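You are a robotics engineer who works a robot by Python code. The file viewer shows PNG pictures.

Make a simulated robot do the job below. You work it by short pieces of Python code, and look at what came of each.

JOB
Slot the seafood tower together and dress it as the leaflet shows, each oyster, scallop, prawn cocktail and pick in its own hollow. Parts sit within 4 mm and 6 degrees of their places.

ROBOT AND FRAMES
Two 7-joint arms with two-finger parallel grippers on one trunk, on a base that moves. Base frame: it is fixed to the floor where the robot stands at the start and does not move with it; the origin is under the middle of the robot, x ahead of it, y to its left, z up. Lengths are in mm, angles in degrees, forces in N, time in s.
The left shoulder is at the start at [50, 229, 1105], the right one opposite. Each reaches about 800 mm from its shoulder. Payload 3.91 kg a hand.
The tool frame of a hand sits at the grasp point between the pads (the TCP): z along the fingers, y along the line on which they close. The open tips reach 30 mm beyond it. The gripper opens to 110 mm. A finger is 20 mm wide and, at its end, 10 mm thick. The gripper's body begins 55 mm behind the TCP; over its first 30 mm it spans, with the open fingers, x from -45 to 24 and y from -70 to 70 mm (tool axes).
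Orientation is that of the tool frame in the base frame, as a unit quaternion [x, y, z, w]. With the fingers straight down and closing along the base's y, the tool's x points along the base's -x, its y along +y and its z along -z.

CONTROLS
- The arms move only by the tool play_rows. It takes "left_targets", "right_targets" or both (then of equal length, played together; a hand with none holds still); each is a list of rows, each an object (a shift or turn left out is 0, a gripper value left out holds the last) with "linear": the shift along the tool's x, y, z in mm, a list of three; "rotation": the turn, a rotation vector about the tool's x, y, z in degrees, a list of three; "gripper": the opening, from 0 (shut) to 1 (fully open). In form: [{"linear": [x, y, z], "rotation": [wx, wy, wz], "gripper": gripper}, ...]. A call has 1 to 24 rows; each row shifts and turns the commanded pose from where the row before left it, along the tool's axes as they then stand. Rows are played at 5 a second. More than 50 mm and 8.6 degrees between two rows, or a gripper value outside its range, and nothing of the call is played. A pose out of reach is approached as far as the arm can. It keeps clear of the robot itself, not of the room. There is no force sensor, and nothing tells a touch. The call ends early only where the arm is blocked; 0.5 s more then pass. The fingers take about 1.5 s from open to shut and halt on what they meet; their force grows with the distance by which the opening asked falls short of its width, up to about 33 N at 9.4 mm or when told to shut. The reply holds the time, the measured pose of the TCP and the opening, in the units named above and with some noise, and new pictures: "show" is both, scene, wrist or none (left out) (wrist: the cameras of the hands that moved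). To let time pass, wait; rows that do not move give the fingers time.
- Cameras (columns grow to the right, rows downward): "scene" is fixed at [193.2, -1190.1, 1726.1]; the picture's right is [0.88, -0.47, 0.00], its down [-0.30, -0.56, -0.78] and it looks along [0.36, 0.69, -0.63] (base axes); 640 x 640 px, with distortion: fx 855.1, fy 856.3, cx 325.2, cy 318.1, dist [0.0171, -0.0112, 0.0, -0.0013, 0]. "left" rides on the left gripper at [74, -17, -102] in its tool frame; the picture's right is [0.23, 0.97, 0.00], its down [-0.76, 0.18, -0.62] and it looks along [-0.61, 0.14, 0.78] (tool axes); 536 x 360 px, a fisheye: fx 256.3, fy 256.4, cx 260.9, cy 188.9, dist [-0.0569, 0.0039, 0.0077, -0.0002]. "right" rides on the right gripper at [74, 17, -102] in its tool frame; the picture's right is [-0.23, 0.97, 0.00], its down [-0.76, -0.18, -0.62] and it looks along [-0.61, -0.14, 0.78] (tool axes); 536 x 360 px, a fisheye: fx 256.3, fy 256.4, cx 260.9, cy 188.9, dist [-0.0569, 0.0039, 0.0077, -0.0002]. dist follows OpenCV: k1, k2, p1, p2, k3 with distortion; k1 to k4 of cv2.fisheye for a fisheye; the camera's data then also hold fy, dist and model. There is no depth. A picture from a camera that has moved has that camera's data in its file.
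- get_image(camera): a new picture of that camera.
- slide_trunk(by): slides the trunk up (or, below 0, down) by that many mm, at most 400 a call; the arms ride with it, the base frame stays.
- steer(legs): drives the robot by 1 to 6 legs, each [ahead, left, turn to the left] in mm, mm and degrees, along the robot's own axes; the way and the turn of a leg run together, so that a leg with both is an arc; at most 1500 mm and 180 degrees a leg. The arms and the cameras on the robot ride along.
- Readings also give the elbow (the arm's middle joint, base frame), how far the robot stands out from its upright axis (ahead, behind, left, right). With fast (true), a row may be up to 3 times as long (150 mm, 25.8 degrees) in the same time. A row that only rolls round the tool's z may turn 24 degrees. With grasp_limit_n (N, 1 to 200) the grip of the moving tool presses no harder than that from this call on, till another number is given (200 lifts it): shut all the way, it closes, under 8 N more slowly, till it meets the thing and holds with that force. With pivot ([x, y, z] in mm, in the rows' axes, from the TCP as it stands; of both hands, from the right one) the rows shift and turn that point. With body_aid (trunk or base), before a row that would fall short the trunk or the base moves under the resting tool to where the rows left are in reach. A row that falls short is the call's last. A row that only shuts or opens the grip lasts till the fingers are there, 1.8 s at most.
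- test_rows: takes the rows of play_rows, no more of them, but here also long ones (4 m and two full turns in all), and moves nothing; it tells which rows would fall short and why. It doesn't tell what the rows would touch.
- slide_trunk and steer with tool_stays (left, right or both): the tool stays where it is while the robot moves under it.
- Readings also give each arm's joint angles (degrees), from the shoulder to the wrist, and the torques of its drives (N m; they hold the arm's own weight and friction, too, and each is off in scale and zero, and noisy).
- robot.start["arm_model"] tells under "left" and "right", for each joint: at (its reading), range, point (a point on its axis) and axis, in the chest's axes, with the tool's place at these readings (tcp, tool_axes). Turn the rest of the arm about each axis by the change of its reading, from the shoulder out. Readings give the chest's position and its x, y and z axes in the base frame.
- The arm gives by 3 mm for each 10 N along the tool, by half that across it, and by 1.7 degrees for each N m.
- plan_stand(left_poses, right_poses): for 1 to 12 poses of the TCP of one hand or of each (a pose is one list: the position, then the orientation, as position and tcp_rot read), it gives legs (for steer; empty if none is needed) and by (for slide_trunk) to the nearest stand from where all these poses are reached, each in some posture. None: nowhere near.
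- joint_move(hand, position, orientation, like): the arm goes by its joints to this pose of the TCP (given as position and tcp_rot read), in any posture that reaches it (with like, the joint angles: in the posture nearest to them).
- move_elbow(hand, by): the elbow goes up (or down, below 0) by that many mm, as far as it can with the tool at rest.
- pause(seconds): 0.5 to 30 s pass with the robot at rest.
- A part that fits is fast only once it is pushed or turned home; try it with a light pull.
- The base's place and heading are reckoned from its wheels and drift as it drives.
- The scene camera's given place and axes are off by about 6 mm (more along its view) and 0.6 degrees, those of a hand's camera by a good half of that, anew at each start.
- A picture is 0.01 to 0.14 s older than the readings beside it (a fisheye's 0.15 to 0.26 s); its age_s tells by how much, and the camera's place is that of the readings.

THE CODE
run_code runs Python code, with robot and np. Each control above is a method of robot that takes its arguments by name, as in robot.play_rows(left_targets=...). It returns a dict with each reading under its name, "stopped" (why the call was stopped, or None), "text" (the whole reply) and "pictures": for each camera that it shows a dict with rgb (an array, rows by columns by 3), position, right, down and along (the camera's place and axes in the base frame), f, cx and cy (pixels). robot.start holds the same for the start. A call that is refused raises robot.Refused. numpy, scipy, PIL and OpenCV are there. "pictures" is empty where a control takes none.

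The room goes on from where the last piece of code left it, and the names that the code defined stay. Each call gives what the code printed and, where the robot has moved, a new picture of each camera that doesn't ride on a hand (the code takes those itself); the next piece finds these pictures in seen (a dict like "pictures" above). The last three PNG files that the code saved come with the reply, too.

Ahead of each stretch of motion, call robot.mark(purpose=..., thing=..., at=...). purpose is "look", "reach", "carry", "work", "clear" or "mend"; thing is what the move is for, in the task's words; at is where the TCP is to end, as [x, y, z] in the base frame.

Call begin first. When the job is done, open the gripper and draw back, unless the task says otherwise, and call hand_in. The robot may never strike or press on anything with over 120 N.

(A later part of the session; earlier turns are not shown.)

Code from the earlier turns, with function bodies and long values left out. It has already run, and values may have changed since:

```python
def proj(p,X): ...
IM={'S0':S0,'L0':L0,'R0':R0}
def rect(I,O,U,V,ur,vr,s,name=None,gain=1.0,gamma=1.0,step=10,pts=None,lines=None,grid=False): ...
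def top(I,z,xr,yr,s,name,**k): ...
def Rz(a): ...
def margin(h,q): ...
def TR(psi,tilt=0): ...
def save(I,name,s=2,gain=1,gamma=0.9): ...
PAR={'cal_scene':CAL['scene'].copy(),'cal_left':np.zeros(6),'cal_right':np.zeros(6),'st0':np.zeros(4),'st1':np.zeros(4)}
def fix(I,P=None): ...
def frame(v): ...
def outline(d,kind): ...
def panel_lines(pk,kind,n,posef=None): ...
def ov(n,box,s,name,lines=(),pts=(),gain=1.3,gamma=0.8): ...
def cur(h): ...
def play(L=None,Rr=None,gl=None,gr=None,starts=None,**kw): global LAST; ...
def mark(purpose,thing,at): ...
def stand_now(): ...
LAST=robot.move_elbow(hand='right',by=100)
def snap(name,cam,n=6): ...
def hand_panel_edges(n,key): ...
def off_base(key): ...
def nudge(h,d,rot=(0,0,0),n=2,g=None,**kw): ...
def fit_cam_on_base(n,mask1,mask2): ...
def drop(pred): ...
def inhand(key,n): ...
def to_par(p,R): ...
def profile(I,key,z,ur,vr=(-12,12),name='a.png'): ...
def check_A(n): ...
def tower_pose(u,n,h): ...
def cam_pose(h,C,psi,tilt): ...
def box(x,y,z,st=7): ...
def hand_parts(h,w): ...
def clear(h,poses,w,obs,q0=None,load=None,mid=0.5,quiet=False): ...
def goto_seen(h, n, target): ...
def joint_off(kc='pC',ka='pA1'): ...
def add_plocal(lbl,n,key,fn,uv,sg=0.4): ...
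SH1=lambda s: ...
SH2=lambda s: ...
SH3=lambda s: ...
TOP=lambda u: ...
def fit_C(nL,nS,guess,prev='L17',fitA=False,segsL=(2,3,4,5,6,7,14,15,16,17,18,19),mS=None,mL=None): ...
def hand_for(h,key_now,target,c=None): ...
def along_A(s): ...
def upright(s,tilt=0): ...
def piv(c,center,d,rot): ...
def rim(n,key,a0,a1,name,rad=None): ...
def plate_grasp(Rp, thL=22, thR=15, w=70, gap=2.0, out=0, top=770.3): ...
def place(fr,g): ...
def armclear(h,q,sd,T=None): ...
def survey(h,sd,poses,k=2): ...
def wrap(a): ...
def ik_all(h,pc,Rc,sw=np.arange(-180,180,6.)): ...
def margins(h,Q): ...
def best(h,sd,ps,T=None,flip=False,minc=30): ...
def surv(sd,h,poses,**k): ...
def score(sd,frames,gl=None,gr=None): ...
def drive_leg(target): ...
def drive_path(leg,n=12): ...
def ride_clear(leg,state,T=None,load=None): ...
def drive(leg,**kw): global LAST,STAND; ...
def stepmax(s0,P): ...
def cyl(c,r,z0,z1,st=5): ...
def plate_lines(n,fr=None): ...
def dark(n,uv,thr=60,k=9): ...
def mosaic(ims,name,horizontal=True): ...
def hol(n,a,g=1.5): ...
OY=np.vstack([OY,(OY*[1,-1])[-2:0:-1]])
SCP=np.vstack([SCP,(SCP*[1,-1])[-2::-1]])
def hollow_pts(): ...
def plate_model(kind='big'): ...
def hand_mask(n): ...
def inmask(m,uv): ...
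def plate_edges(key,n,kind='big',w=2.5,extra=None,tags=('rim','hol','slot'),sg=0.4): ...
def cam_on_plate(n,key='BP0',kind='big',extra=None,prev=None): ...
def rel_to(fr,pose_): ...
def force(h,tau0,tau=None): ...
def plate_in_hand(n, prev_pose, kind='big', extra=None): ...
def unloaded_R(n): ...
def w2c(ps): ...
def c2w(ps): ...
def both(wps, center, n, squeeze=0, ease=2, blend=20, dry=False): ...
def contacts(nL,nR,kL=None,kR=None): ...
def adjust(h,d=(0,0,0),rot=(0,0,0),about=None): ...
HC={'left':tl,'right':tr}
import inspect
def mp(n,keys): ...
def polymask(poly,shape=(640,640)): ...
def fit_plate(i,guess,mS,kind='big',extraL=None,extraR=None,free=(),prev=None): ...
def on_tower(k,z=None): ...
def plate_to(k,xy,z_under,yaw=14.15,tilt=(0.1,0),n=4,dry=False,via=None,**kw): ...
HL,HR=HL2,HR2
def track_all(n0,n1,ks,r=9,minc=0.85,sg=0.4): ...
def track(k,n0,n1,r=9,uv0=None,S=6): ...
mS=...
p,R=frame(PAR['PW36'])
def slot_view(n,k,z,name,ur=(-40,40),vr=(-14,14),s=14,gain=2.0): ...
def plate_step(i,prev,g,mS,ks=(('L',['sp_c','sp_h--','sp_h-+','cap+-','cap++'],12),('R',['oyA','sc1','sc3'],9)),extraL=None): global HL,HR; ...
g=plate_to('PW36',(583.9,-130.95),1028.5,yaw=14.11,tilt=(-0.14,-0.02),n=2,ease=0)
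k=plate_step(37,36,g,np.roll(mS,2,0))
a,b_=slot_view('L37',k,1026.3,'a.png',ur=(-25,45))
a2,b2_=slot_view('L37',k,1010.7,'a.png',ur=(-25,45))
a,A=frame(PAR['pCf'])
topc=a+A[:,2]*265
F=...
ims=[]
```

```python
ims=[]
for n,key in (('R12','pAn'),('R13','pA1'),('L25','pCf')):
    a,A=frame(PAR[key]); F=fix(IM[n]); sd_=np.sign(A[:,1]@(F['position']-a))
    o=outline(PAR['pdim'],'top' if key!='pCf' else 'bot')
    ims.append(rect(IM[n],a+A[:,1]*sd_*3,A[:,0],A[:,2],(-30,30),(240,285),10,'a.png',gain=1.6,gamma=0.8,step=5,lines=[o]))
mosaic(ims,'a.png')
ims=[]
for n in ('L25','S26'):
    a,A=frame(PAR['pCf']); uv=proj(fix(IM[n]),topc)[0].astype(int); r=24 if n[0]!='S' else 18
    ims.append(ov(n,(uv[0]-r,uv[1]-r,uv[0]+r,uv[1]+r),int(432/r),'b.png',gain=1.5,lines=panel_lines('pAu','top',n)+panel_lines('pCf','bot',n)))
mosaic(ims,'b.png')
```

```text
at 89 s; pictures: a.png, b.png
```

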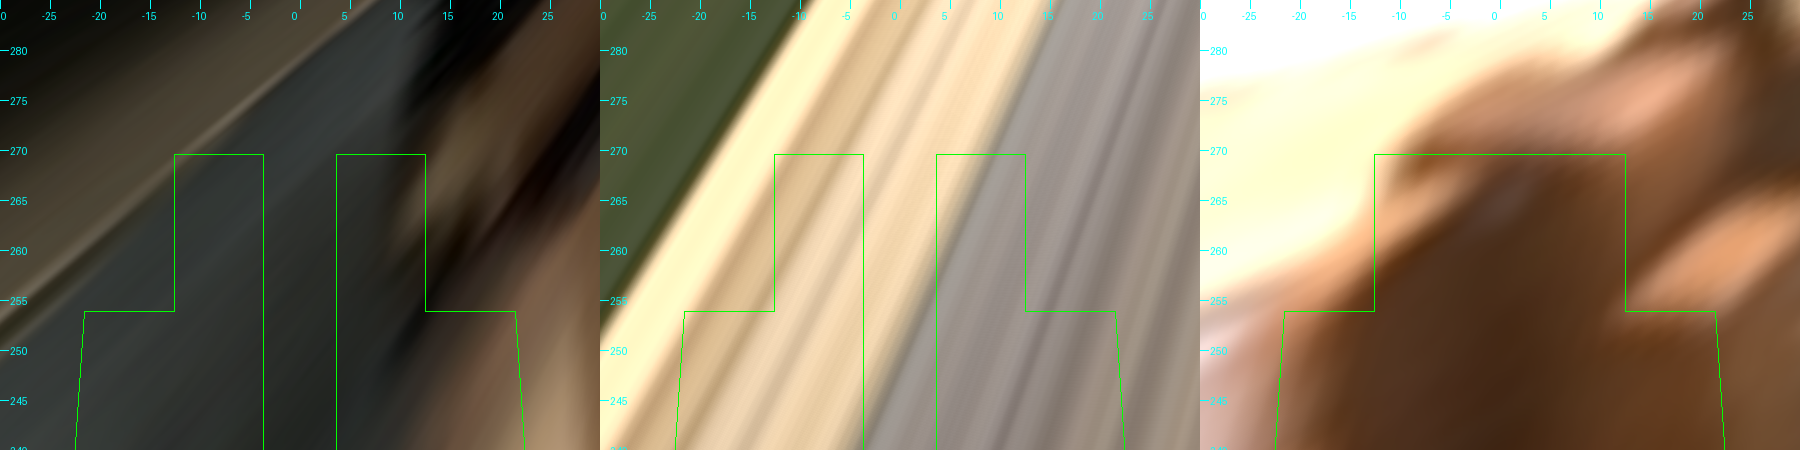

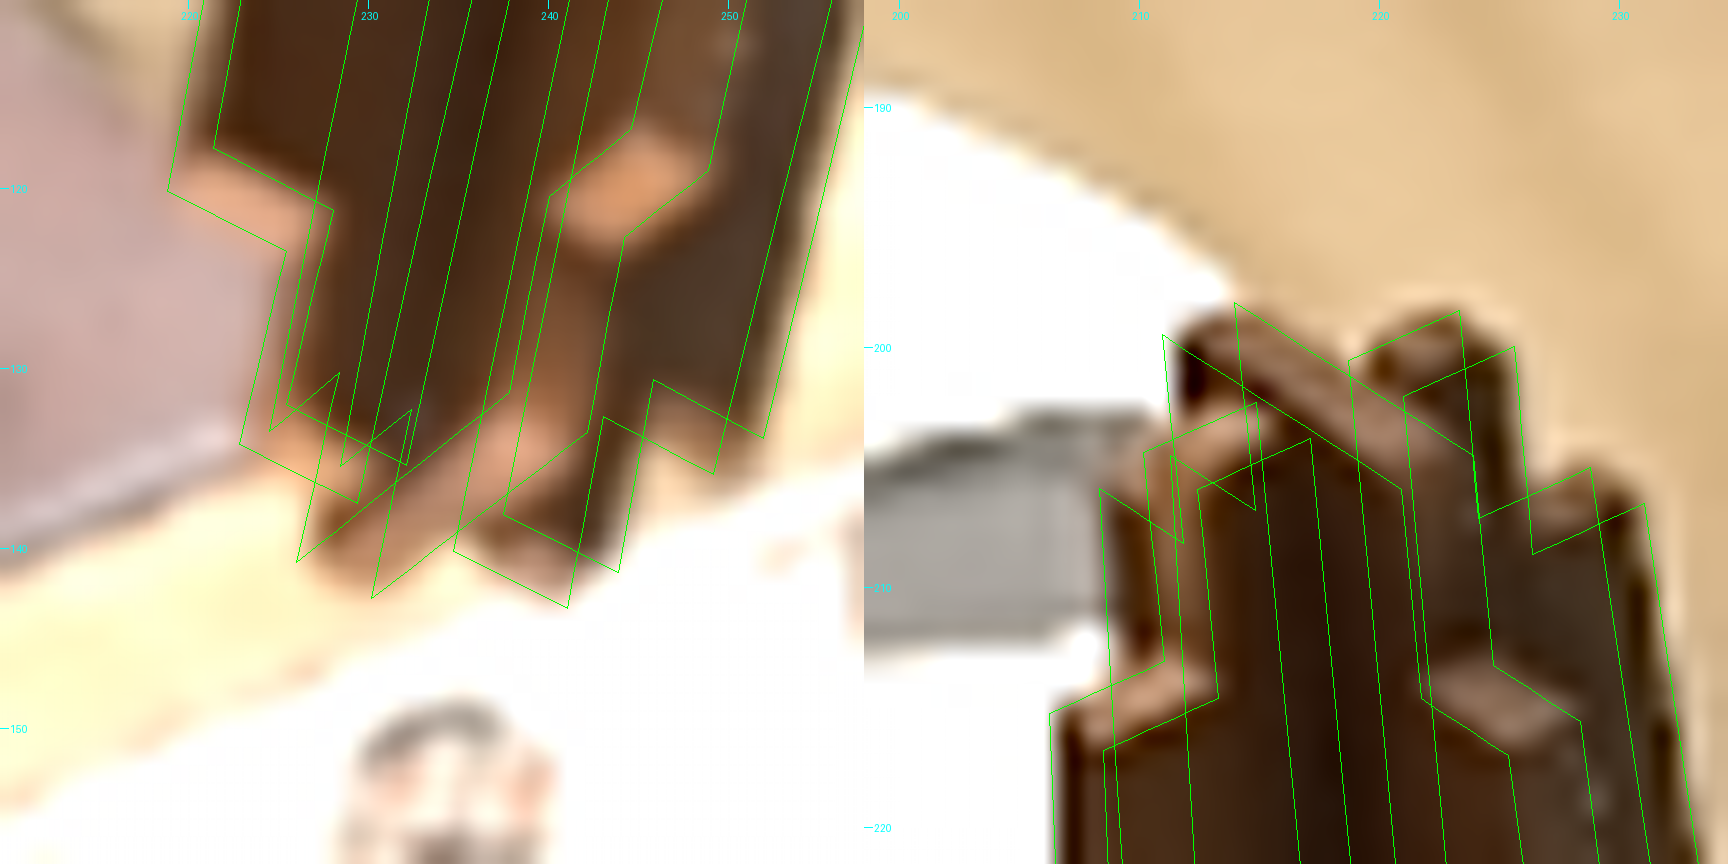

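```python
tau37={h:np.array(LAST[h+'_joint torques']) for h in HC}
p,R=frame(PAR['PW37']); d=Rz(14.25)@np.array([0.6,1.1,0])
mark('carry','big plate',HC['right'][0]+d+[0,0,-8])
Fs=[d+[0,0,-0.5],d+[0,0,-1.5],d+[0,0,-4.5],d+[0,0,-8]]
def both_pts(ds):
    out={h:[(HC[h][0]+np.array(x,float),HC[h][1]) for x in ds] for h in HC}
    r=play(L=out['left'],Rr=out['right'],starts=dict(HC))
    for h in HC: HC[h]=out[h][-1]
    return r
both_pts(Fs)
for h in HC: print(h,'force change',force(h,tau37[h]).round(1))
g=PAR['PW37']+np.r_[d+[0,0,-8],0,0,0]
noslot=lambda uv,X:np.hypot(X[:,0]-583.7,X[:,1]+130)>30
k=plate_step(38,37,g,np.roll(mS,7,0))
a,b_=slot_view('L38',k,1025.3,'a.png',ur=(-25,50),gain=1.6); a2,b2_=slot_view('L38',k,1009.7,'a.png',ur=(-25,50),gain=1.6)
mosaic([a,b_,b2_],'a.png',False)
```

```text
left t=90.1 at [ 611.1   -8.4 1057.6] ypr [-12.76, -1.12, -20.48] read-cam [-1.7 -1.2 -0.5] w=72.8 err [ -6.  -11.2  -2.3] [1.67, -0.3, 0.62]
    q [92.1, 46.4, -68.7, 97.5, -71.6, 96.7, -132.2] tau [15.14, -7.94, 9.27, 2.07, 2.8, -2.98, -0.02] elbow [456.6, 280.3, 1119.6] chest z 1104.8
right t=90.1 at [ 551.  -277.5 1042.4] ypr [-102.71, 13.77, 1.41] read-cam [0.  0.8 0.7] w=110.0 err [ -3.2 -13.3  -0.2] [-1.07, 0.5, -0.12]
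    q [108.4, 41.0, -89.1, 108.7, -70.9, 84.1, -13.1] tau [10.57, -5.39, 6.98, -0.93, 1.11, -4.94, 0.22] elbow [380.7, -573.6, 1185.3] chest z 1104.8
left force change [-0.1 -2.8 -0.5  0.2  0.   0. ]
right force change [-1.6  0.2 -0.7  0.3 -0.3  0. ]
L38 plate [583.63, -127.97, 1032.88, -0.03, 0.09, 14.24] slip (world axes) [-0.35, 0.1, 0.1] [-0.03, 0.03, -0.13]
R38 plate [585.67, -128.94, 1030.93, 0.01, 0.15, 14.16] slip (world axes) [0.18, -0.14, 0.57] [0.34, 0.11, 0.02]
L38 ['hook 4.2 r 148.8', 'hook 6.7 r 148.4', 'hook 6.4 r 148.8', 'hook 6.6 r 148.5', 'hook 6.8 r 148.8']
sp_c [0.64, -0.51] 0.99; sp_h-- [0.9, -0.51] 1.0; sp_h-+ [0.92, -0.12] 1.0; cap+- [0.76, -0.86] 0.96; cap++ [0.75, -0.8] 0.98; 
oyA [-0.09, -1.01] 0.96; sc1 [-0.22, -1.38] 0.99; sc3 [-0.38, -3.26] 0.88; 
  big ('pt', 'sc3', 'R38') [1.  5.4]
[[np.int64(31), np.int64(51), np.int64(54)], [np.int64(32), np.int64(34), np.int64(0)], [np.int64(66), np.int64(49)]]
PW38 [583.91, -129.13, 1032.15, 0.04, -0.03, 14.2] +- [0.15, 0.3, 0.21, 0.06, 0.05, 0.06]
dp_L38 [0.36, -1.25, -0.63, 0.05, -0.12, -0.06] +- [0.19, 0.31, 0.29, 0.05, 0.06, 0.05]
dp_R38 [-1.6, -0.13, 1.3, -0.16, -0.11, 0.07] +- [0.24, 0.33, 0.24, 0.08, 0.08, 0.06]
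[583.91, -129.13, 1032.15, 0.04, -0.03, 14.2]
tower centre at z 1021.2 [583.65, -131.02] plate underside [583.91, -129.12, 1021.15] offset in foot axes [0.72, 1.77] tilt/yaw [0.04, -0.03, 14.2]
at 90 s; pictures: scene, a.png
```

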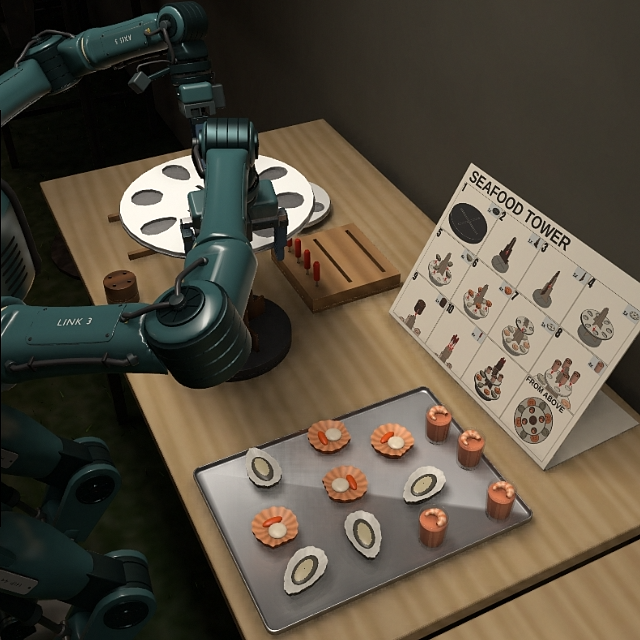

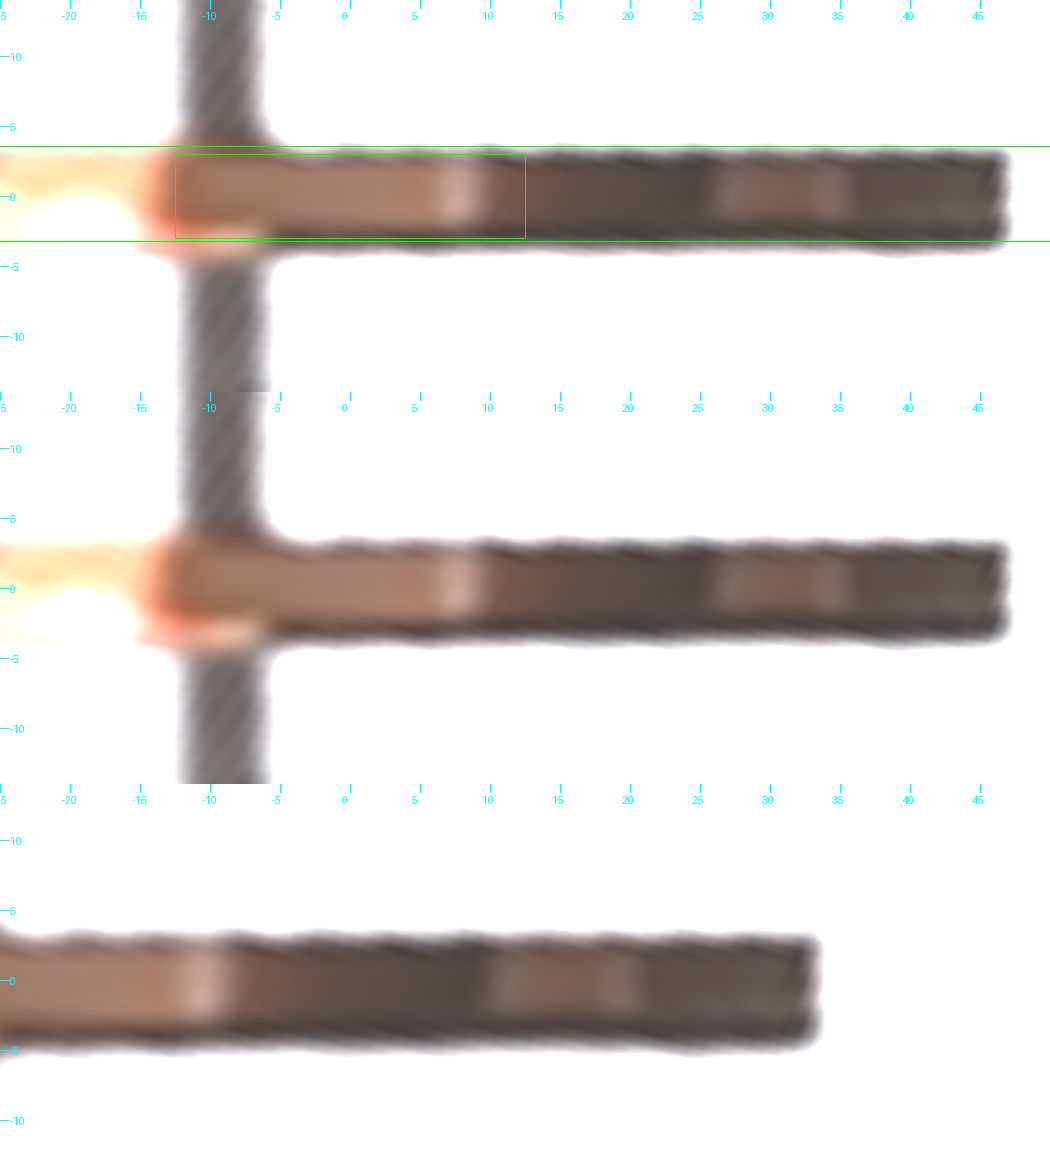

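```python
p,R=frame(PAR['PW38'])
both([((-0.5,1.0,-214),(0,0,0))],p,12,dry=True)
mark('carry','big plate',HC['right'][0]+[0,0,-100])
r=both([((-0.25,0.3,-100),(0,0,0))],p,10,ease=2)
for h in HC: print(h,'force change',force(h,tau37[h]).round(1))
g=PAR['PW38']+np.r_[-0.25,0.3,-100,0,0,0]
snap('S39','scene',10); snap('L39','left',10); snap('R39','right',10)
save(IM['L39'],'b.png',s=2)
i1=ov('S39',(115,170,335,340),5,'a.png',lines=plate_lines('S39',frame(g)),gain=1,gamma=1)
HL2=plate_in_hand('L39',HL,extra=noslot); HR2=plate_in_hand('R39',HR); contacts('L39','R39')
```

```text
every row is in reach
every row is in reach
left t=92.5 at [609.6  -8.  956.5] ypr [-12.76, -1.61, -20.98] read-cam [ 1.2 -0.9 -0.6] w=72.6 err [ -7.3 -11.   -3.4] [1.07, -0.67, 0.62]
    q [80.3, 49.9, -72.2, 102.7, -79.9, 85.7, -135.7] tau [15.01, -5.55, 9.34, 2.95, 2.63, -2.33, -0.06] elbow [439.5, 295.8, 1078.6] chest z 1105.4
right t=92.5 at [ 551.  -277.8  942.3] ypr [-102.74, 13.73, 1.47] read-cam [ 0.   1.5 -0.3] w=110.0 err [ -3.  -13.9  -0.4] [-1.12, 0.45, -0.17]
    q [98.7, 42.5, -96.1, 113.5, -82.8, 73.5, -11.7] tau [10.92, -4.52, 7.43, 0.26, 0.84, -4.39, 0.14] elbow [387.2, -582.0, 1140.3] chest z 1105.4
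left force change [-6.3  2.9 -0.2 -0.2 -0.9  0.4]
right force change [-6.8 -2.9  1.8  0.2 -1.2 -0.1]
L39 plate [581.54, -127.77, 931.47, 0.02, -0.05, 14.07] slip (world axes) [-0.4, 0.06, -1.57] [0.7, 0.24, -0.16]
R39 plate [585.59, -129.38, 931.21, 0.22, -0.08, 14.09] slip (world axes) [0.02, -0.04, 0.78] [0.35, -0.12, -0.01]
L39 ['hook 4.1 r 148.9', 'hook 6.6 r 148.4', 'hook 6.4 r 148.6', 'hook 6.6 r 148.3', 'hook 6.9 r 148.7']
at 92 s; pictures: scene, b.png, a.png
```

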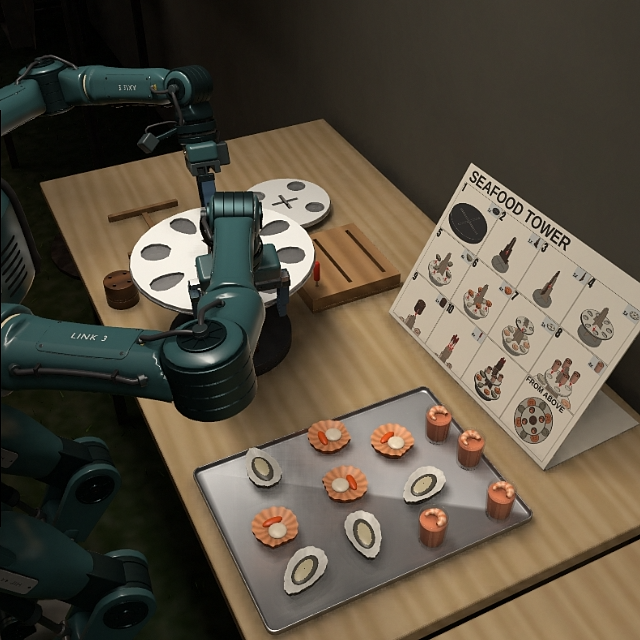

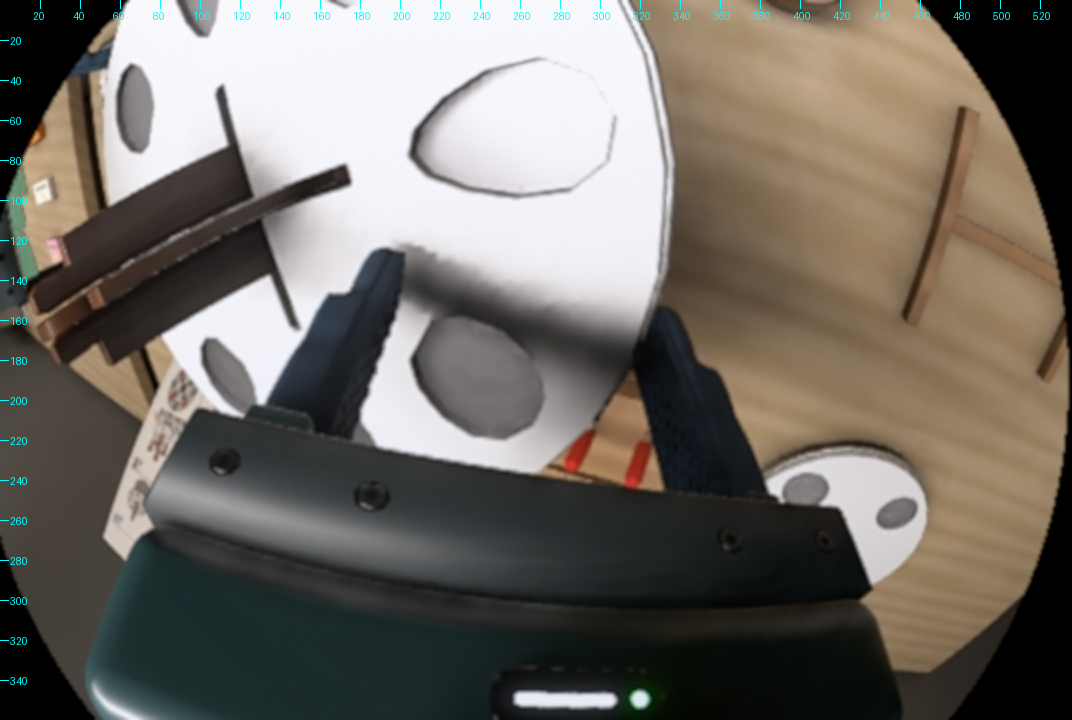

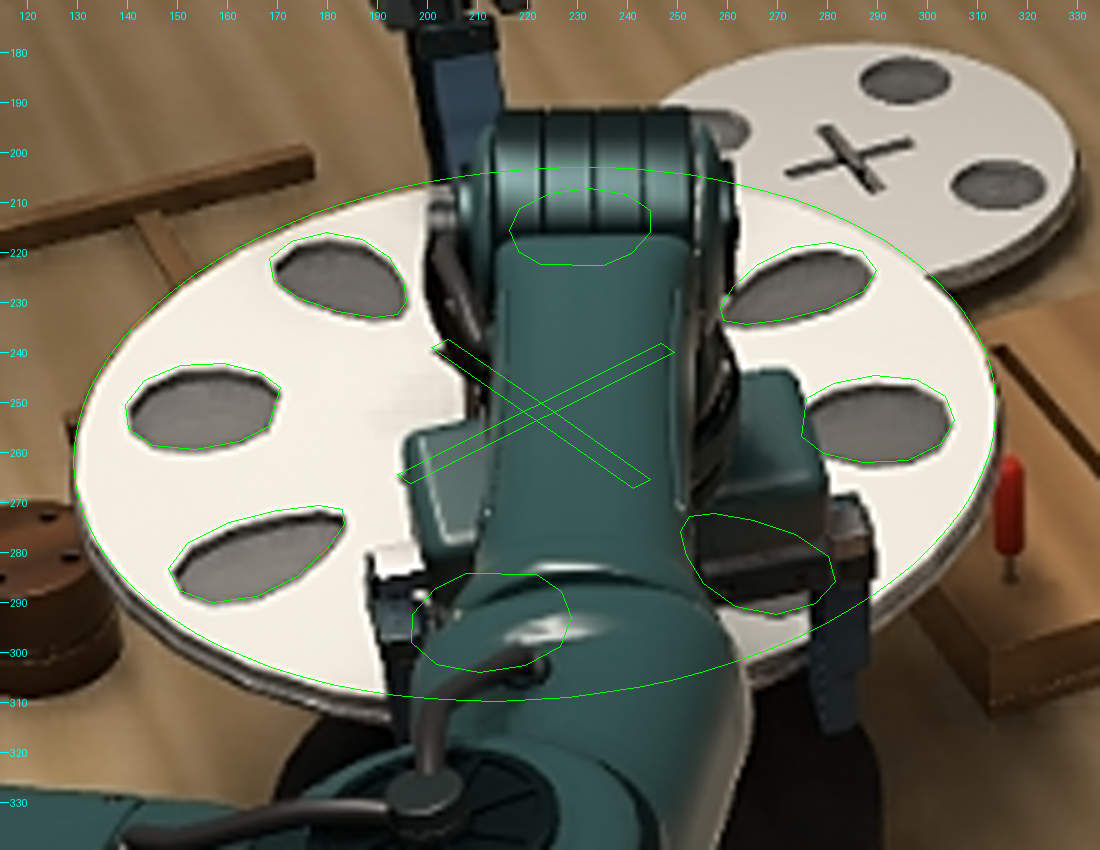

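```python
HL,HR=HL2,HR2
tau39={h:np.array(LAST[h+'_joint torques']) for h in HC}
mark('carry','big plate',HC['right'][0]+[0,0,-16])
both_pts([(0,0,-5),(0,0,-10),(0,0,-16)])
for h in HC: print(h,'force change',force(h,tau39[h]).round(1))
g=g+np.r_[0,0,-16.7,0,0,0]
snap('S40','scene',10); snap('L40','left',10); snap('R40','right',10)
i1=ov('S40',(115,180,335,340),5,'a.png',lines=plate_lines('S40',frame(g)),gain=1,gamma=1)
HL2=plate_in_hand('L40',HL,extra=noslot); HR2=plate_in_hand('R40',HR); contacts('L40','R40')
```

```text
left t=93.4 at [611.4  -8.4 940.5] ypr [-12.73, -1.68, -21.15] read-cam [-0.9 -1.1  0.3] w=72.3 err [ -5.5 -11.4  -3.3] [0.89, -0.7, 0.64]
    q [78.6, 50.1, -72.8, 103.0, -81.2, 84.0, -136.2] tau [14.41, -4.76, 9.26, 2.55, 2.35, -2.11, -0.09] elbow [440.6, 295.1, 1071.2] chest z 1105.4
right t=93.4 at [ 549.4 -278.9  925.7] ypr [-102.68, 13.96, 1.49] read-cam [-0.6  1.4  1.3] w=110.0 err [ -4.6 -15.1  -1. ] [-0.9, 0.38, -0.11]
    q [97.1, 42.8, -97.1, 113.9, -84.8, 72.0, -11.6] tau [10.95, -4.52, 7.19, 0.35, 0.78, -3.86, 0.15] elbow [388.7, -583.7, 1130.1] chest z 1105.4
left force change [ 0.3  1.9 -0.7 -0.1 -0.  -0. ]
right force change [-0.7 -0.6  0.6 -0.4  0.  -0. ]
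L40 plate [583.3, -128.54, 915.59, -0.12, -0.18, 14.09] slip (world axes) [-0.04, -0.3, -0.31] [0.08, -0.13, -0.0]
R40 plate [583.81, -130.48, 914.88, 0.31, -0.18, 14.15] slip (world axes) [0.0, 0.02, -0.32] [-0.1, -0.0, -0.0]
L40 ['hook 4.1 r 148.8', 'hook 6.5 r 148.4', 'hook 6.3 r 148.7', 'hook 6.5 r 148.4', 'hook 6.8 r 148.8']
at 93 s; pictures: scene, a.png
```

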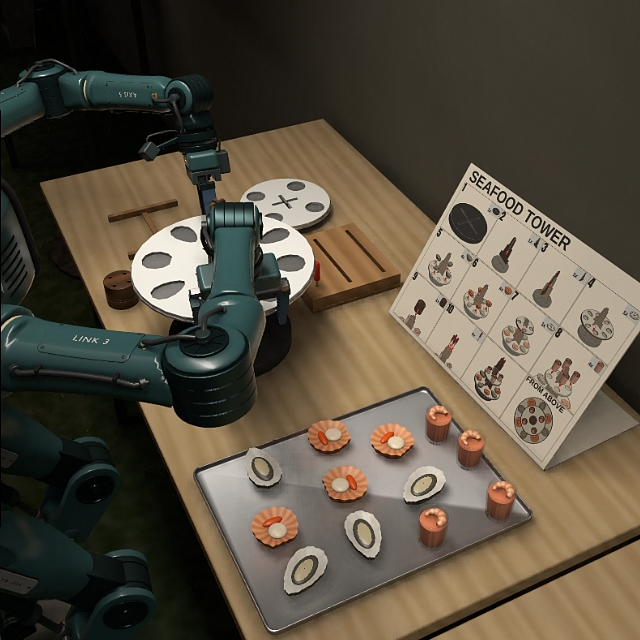

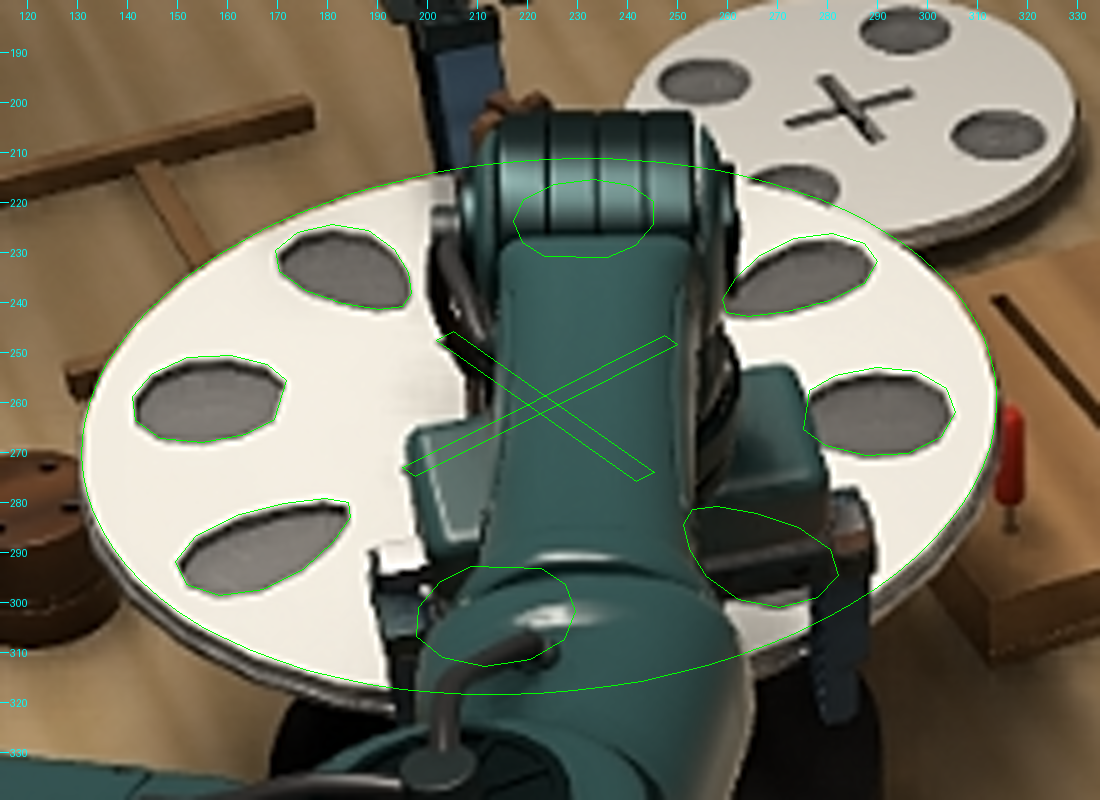

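```python
HL,HR=HL2,HR2
mark('carry','big plate',HC['right'][0]+[0,0,-100])
r=both([((-0.3,0.3,-100.5),(0,0,0))],g[:3],11,ease=3,squeeze=0.4)
g=np.array([582.9,-129.5,816.4,0,0,14.2])
snap('S41','scene',10); snap('L41','left',10); snap('R41','right',10)
i1=ov('S41',(125,230,335,390),5,'a.png',lines=plate_lines('S41',frame(g)),gain=1,gamma=1)
save(IM['L41'],'b.png',s=2); save(IM['R41'],'c.png',s=2)
HL2=plate_in_hand('L41',HL,extra=noslot); HR2=plate_in_hand('R41',HR); contacts('L41','R41')
```

```text
left t=96.0 at [611.6  -6.1 842.7] ypr [-12.73, -1.46, -21.01] read-cam [-0.7 -1.7 -1.2] w=71.5 err [-4.9 -9.2 -0.7] [1.07, -0.52, 0.64]
    q [70.1, 49.6, -79.2, 100.2, -88.1, 73.0, -141.0] tau [13.52, -5.33, 8.73, 3.52, 1.88, -2.01, -0.09] elbow [434.9, 296.8, 1036.6] chest z 1104.3
right t=96.0 at [ 550.  -277.   828.3] ypr [-103.01, 13.76, 1.44] read-cam [-0.2  1.1 -0.3] w=110.0 err [ -3.7 -13.6   2.2] [-1.08, 0.48, -0.43]
    q [88.2, 40.6, -105.1, 111.0, -96.2, 61.5, -10.5] tau [9.95, -5.35, 6.93, 1.87, 0.82, -3.95, 0.0] elbow [398.3, -572.3, 1088.8] chest z 1104.3
L41 plate [582.64, -126.26, 818.51, -0.31, 0.21, 13.82] slip (world axes) [-0.65, -0.04, 0.95] [-0.45, 0.14, -0.28]
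R41 plate [585.07, -128.85, 816.71, 0.01, 0.14, 13.77] slip (world axes) [0.04, 0.03, -0.11] [-0.15, 0.15, -0.06]
L41 ['hook 4.3 r 148.9', 'hook 7.0 r 148.5', 'hook 5.8 r 148.5', 'hook 6.1 r 148.2', 'hook 6.3 r 148.5']
at 96 s; pictures: scene, a.png, b.png, c.png
```

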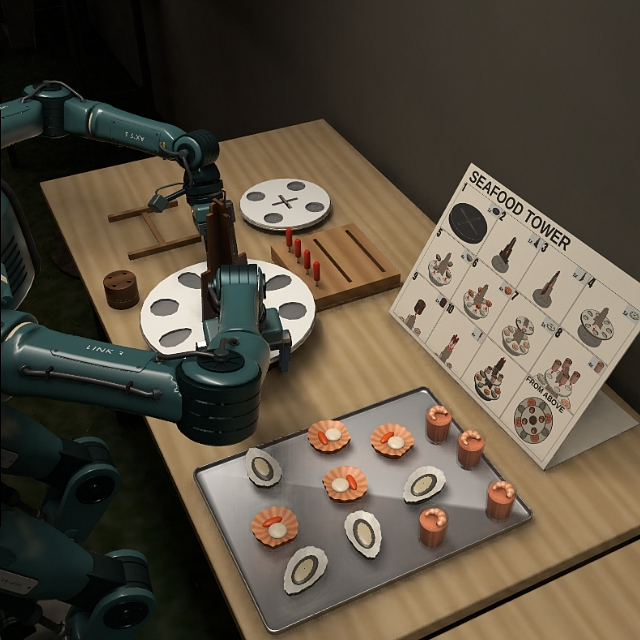

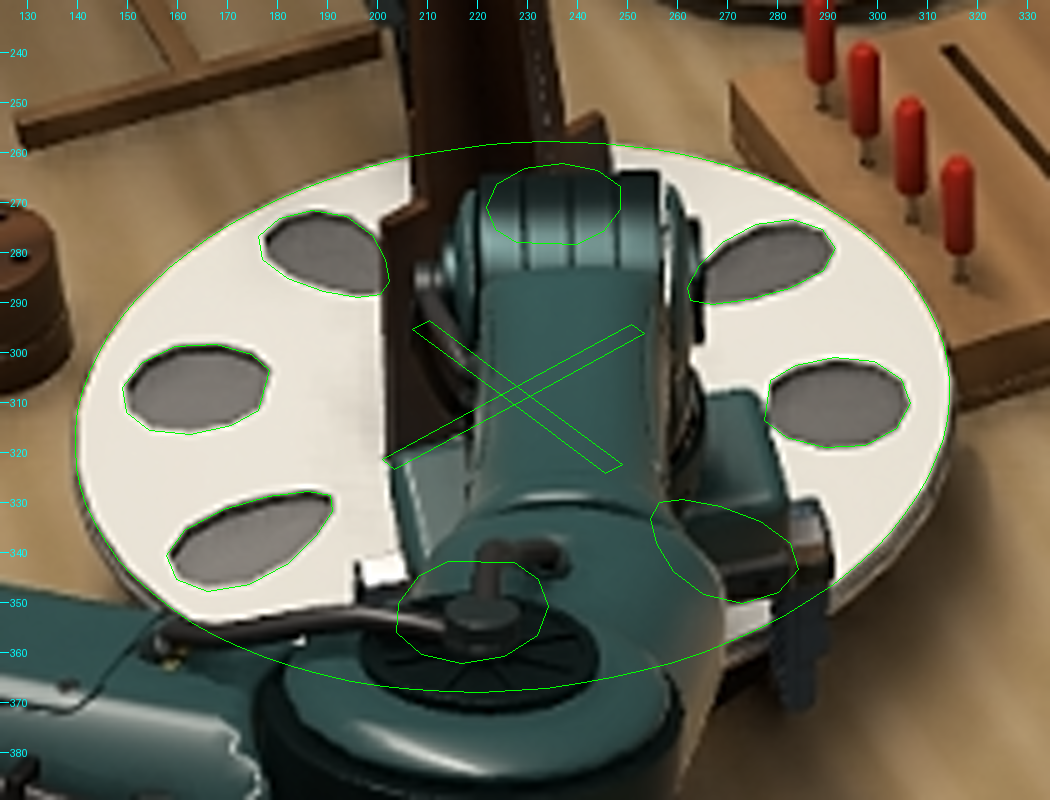

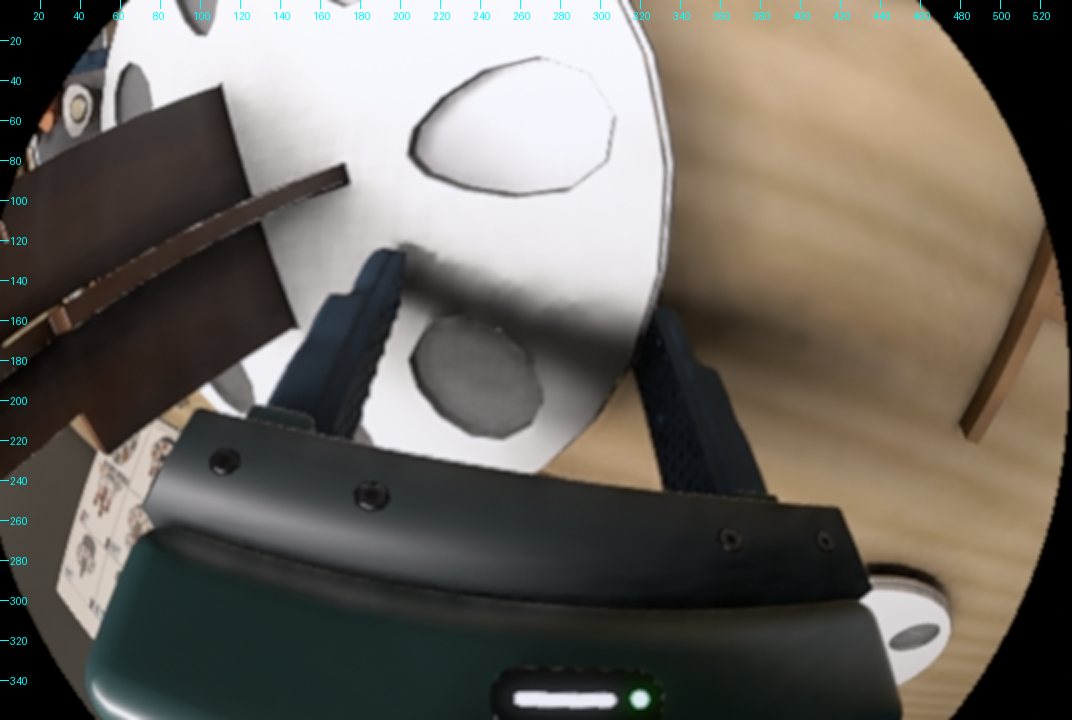

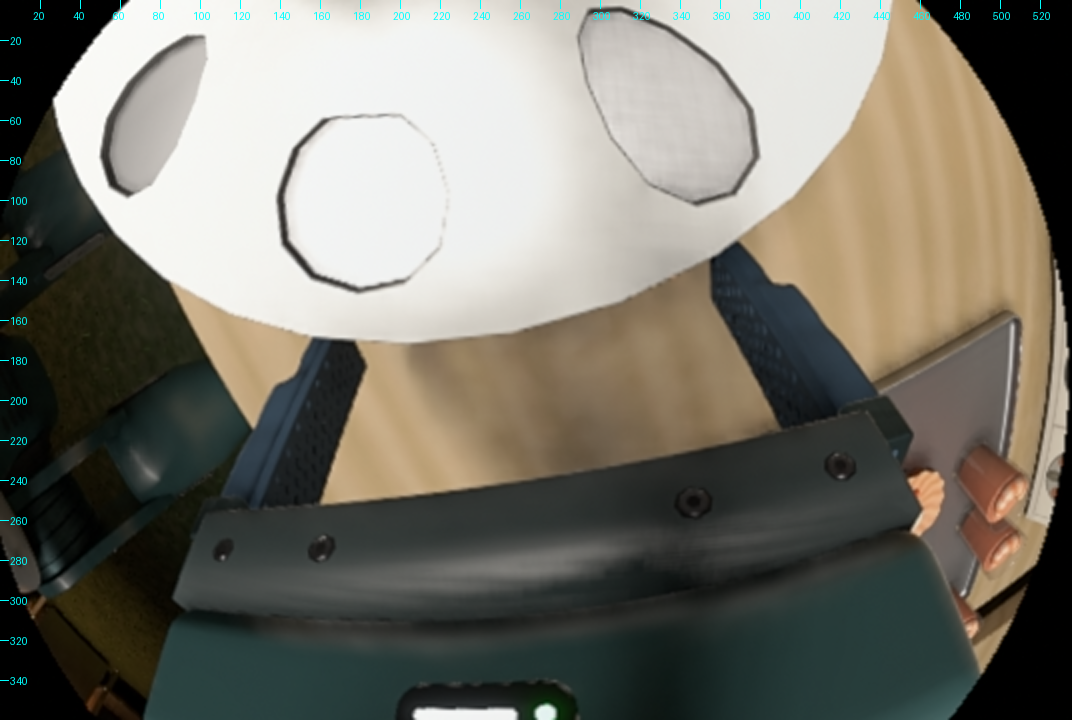

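```python
i1=top(IM['S41'],767,(420,830),(-700,-370),2.8,'a.png',gain=1.1,gamma=0.9,step=20,grid=True)
i2=top(IM['R26'],767,(420,830),(-700,-370),2.8,'b.png',gain=1.1,gamma=0.9,step=20,grid=True)
i3=ov('S41',(235,400,530,610),5,'c.png',gain=1.1,gamma=0.9)
```

```text
at 96 s; pictures: a.png, b.png, c.png
```

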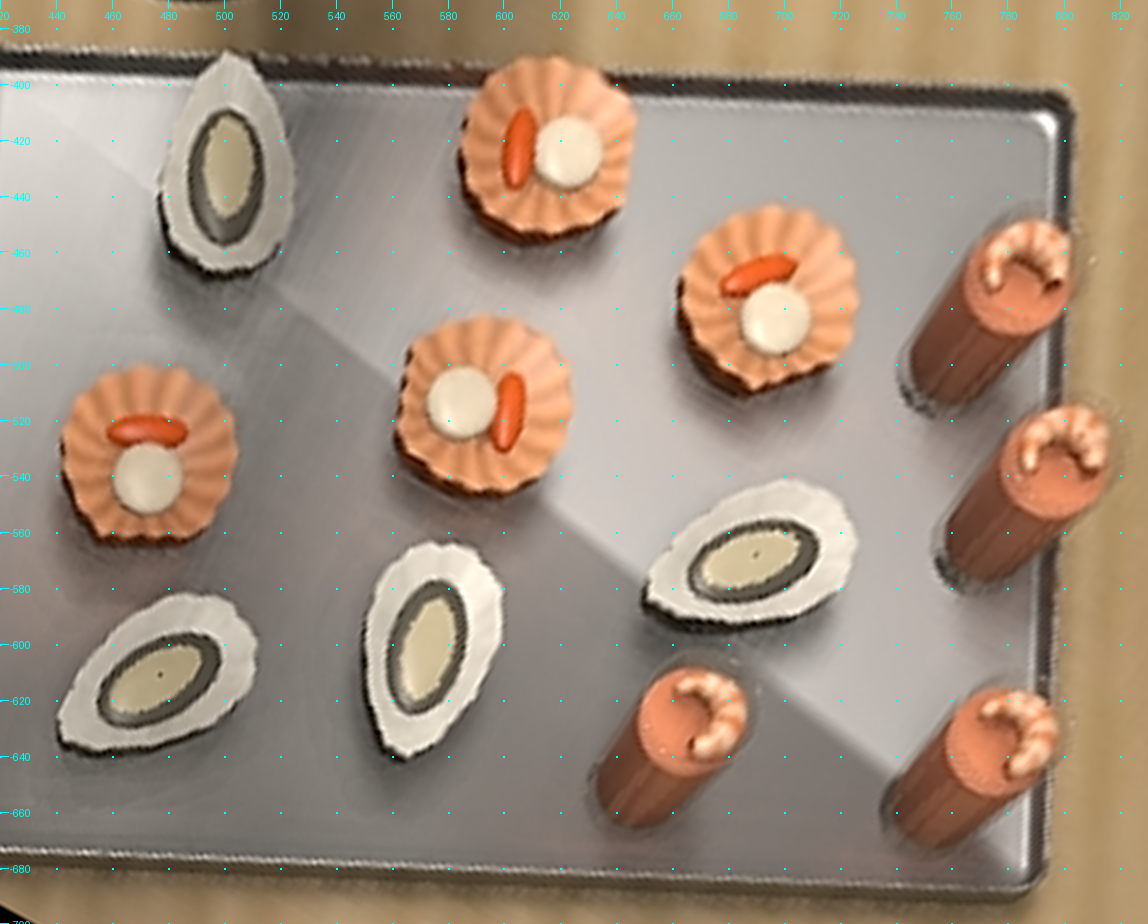

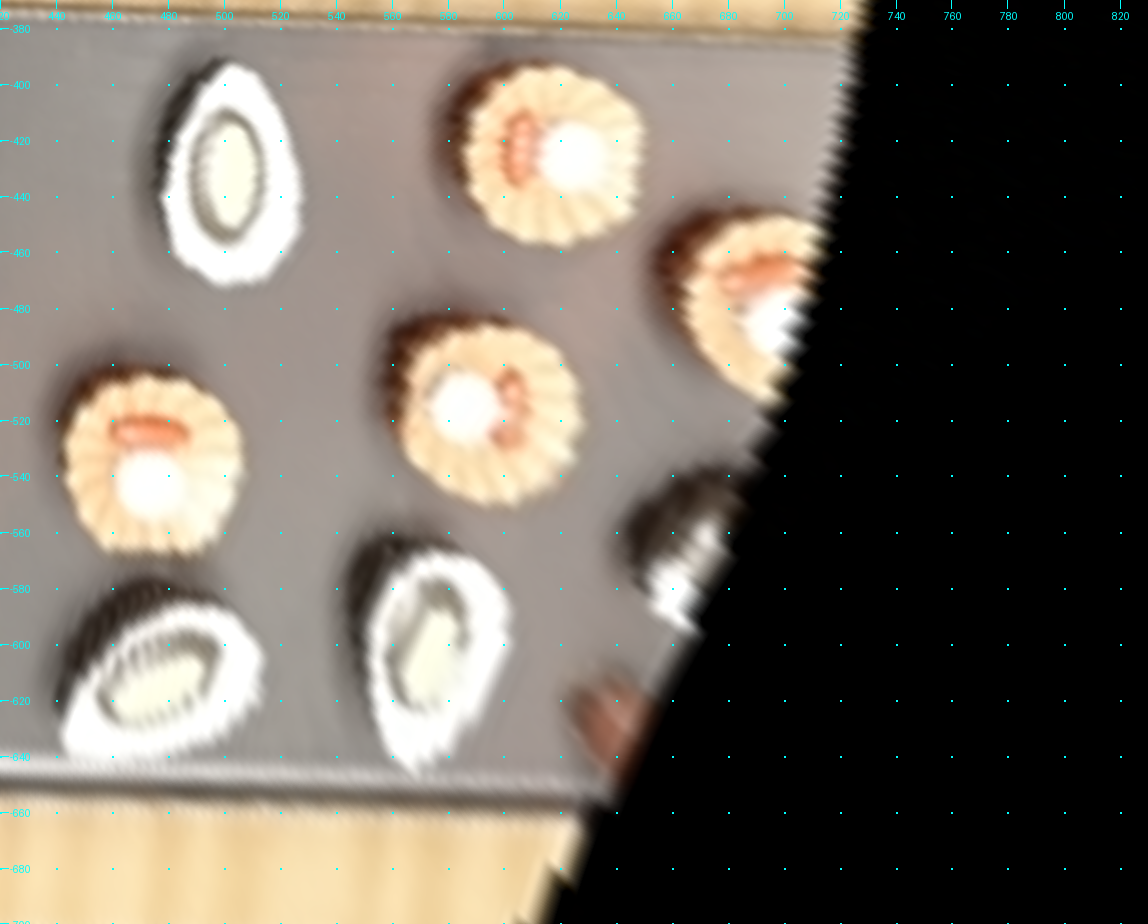

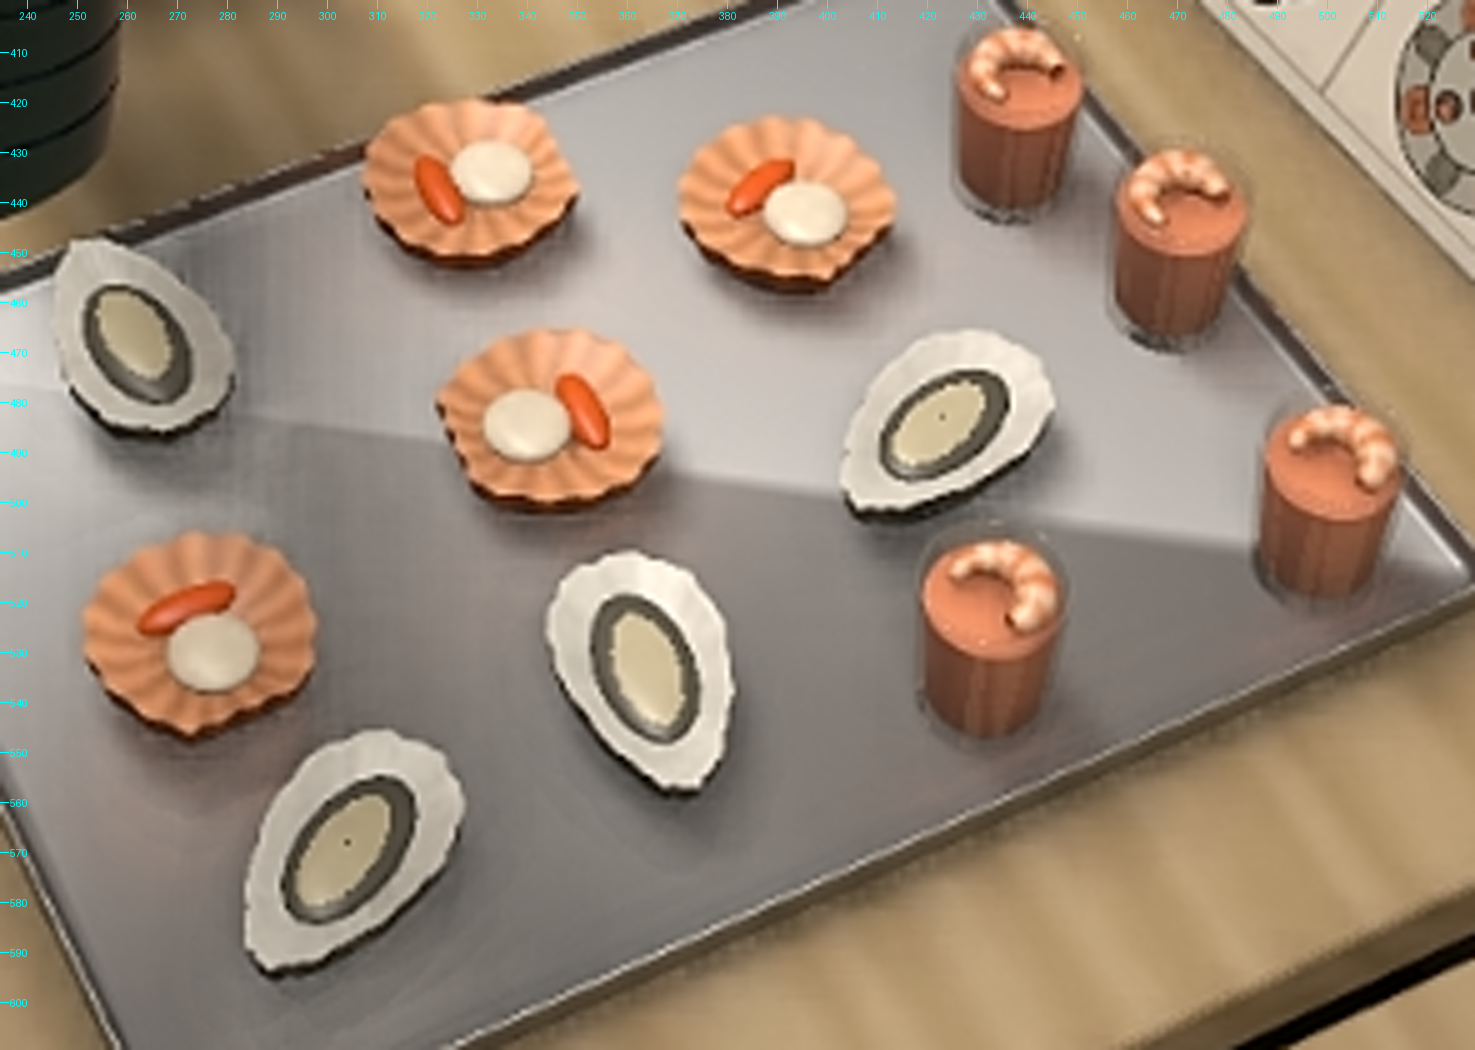

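```python
print(np.round(stand_now(),1)); print(OY.round(1).tolist()); print(SCP.round(1).tolist())
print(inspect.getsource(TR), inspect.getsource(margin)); print(robot.start['arm_model']['right'].keys() if isinstance(robot.start['arm_model']['right'],dict) else '')
SHL={'A':(500.2,-429.7,-92.6),'B':(571.2,-603.5,78.2),'C':(686.8,-572,19.4),'D':(474.6,-614,32),
     '1':(614,-424.7,177),'2':(693.4,-477.5,108),'3':(592,-515.3,-9),'4':(472.4,-533,90)}
C0=np.array([582.9,-129.5]); YAW=14.2
def hol_pose(az):
    r=106.65 if round(az-YAW)%90==0 else 109.25
    return (C0[0]+r*np.cos(np.radians(az)),C0[1]+r*np.sin(np.radians(az)),az)
def shell_hand(s,zr,dpsi=0,tilt=0,dx=5,hz=20):
    # s: x,y,outward azimuth; dpsi 0 = camera on the outward side
    R=TR(s[2]-180+dpsi,tilt); c=np.array([s[0],s[1],zr])+Rz(s[2])@np.array([dx,0,0]); return (c-R[:,2]*hz,R)
sd=stand_now()
def bs(h,ps,sd_=None,**k):
    b=best(h,sd_ or sd,ps,**k); return '   --   ' if b is None else 'm%2d c%3d q7%5d'%(b['m'],min(b['c'],999),b['q'][6])
for opt in ((0,0),(0,15),(0,30),(180,-25),(180,-35),(90,0),(-90,0)):
    print('option',opt)
    for k,s in SHL.items():
        if k in 'ABCD' and abs(opt[0])==90: continue
        print('  ',k,bs('right',shell_hand(s,769,*opt)),end=' |')
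    print()
    for j in range(8):
        az=YAW+45*j
        if j%2==0 and abs(opt[0])==90: continue
        print('  ',round(az),bs('right',shell_hand(hol_pose(az),832,*opt),minc=10),end=' |')
    print()
```

```text
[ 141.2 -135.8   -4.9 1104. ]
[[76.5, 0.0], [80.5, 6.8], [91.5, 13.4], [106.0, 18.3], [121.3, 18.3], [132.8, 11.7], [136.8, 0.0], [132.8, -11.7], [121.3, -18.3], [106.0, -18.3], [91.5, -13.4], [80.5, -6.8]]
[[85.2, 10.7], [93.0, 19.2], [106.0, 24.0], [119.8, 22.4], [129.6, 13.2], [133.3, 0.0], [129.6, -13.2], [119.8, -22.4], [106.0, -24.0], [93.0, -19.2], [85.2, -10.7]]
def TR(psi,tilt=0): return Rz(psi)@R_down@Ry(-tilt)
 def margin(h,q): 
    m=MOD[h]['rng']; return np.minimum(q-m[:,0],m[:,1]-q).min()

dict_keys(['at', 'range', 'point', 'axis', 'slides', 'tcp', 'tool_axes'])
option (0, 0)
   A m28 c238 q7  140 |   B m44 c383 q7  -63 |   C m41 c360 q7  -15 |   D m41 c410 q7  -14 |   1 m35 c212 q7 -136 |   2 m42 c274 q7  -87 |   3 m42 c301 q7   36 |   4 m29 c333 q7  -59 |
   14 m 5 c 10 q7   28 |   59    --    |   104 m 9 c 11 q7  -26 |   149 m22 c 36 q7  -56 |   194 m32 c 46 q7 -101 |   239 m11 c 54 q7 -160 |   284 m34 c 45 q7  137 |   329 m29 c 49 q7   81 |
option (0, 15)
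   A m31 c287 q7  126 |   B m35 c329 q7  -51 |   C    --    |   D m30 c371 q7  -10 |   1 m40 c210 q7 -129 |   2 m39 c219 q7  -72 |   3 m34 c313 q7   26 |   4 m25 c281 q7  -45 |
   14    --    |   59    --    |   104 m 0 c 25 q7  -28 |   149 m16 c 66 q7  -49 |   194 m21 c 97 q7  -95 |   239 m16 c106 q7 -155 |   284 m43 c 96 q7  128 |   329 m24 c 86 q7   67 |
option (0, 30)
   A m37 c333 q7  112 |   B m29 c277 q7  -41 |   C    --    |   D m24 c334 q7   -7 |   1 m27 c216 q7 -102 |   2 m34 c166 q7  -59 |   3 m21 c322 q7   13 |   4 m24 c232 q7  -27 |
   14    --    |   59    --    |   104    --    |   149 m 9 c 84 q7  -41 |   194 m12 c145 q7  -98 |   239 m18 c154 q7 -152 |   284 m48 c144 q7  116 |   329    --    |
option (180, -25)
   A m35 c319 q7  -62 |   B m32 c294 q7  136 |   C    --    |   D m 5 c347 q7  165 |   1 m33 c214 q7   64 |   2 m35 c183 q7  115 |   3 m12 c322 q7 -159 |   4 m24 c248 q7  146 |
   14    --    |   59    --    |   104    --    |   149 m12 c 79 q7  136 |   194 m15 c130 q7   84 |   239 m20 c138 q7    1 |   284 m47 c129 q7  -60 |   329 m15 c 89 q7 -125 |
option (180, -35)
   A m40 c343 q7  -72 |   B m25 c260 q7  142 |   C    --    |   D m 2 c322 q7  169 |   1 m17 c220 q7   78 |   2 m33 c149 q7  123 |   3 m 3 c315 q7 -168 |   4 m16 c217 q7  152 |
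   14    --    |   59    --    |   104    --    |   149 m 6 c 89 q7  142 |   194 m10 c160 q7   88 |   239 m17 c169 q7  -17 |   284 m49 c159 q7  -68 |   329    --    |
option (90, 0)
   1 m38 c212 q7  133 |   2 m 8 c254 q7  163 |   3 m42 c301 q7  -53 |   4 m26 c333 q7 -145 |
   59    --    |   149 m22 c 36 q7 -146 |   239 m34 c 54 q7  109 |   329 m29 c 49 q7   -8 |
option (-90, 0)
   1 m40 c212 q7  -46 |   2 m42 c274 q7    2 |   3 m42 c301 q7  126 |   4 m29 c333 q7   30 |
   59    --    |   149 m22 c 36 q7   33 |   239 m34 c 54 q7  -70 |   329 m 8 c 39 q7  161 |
at 96 s; pictures: none, as the robot has not moved
```

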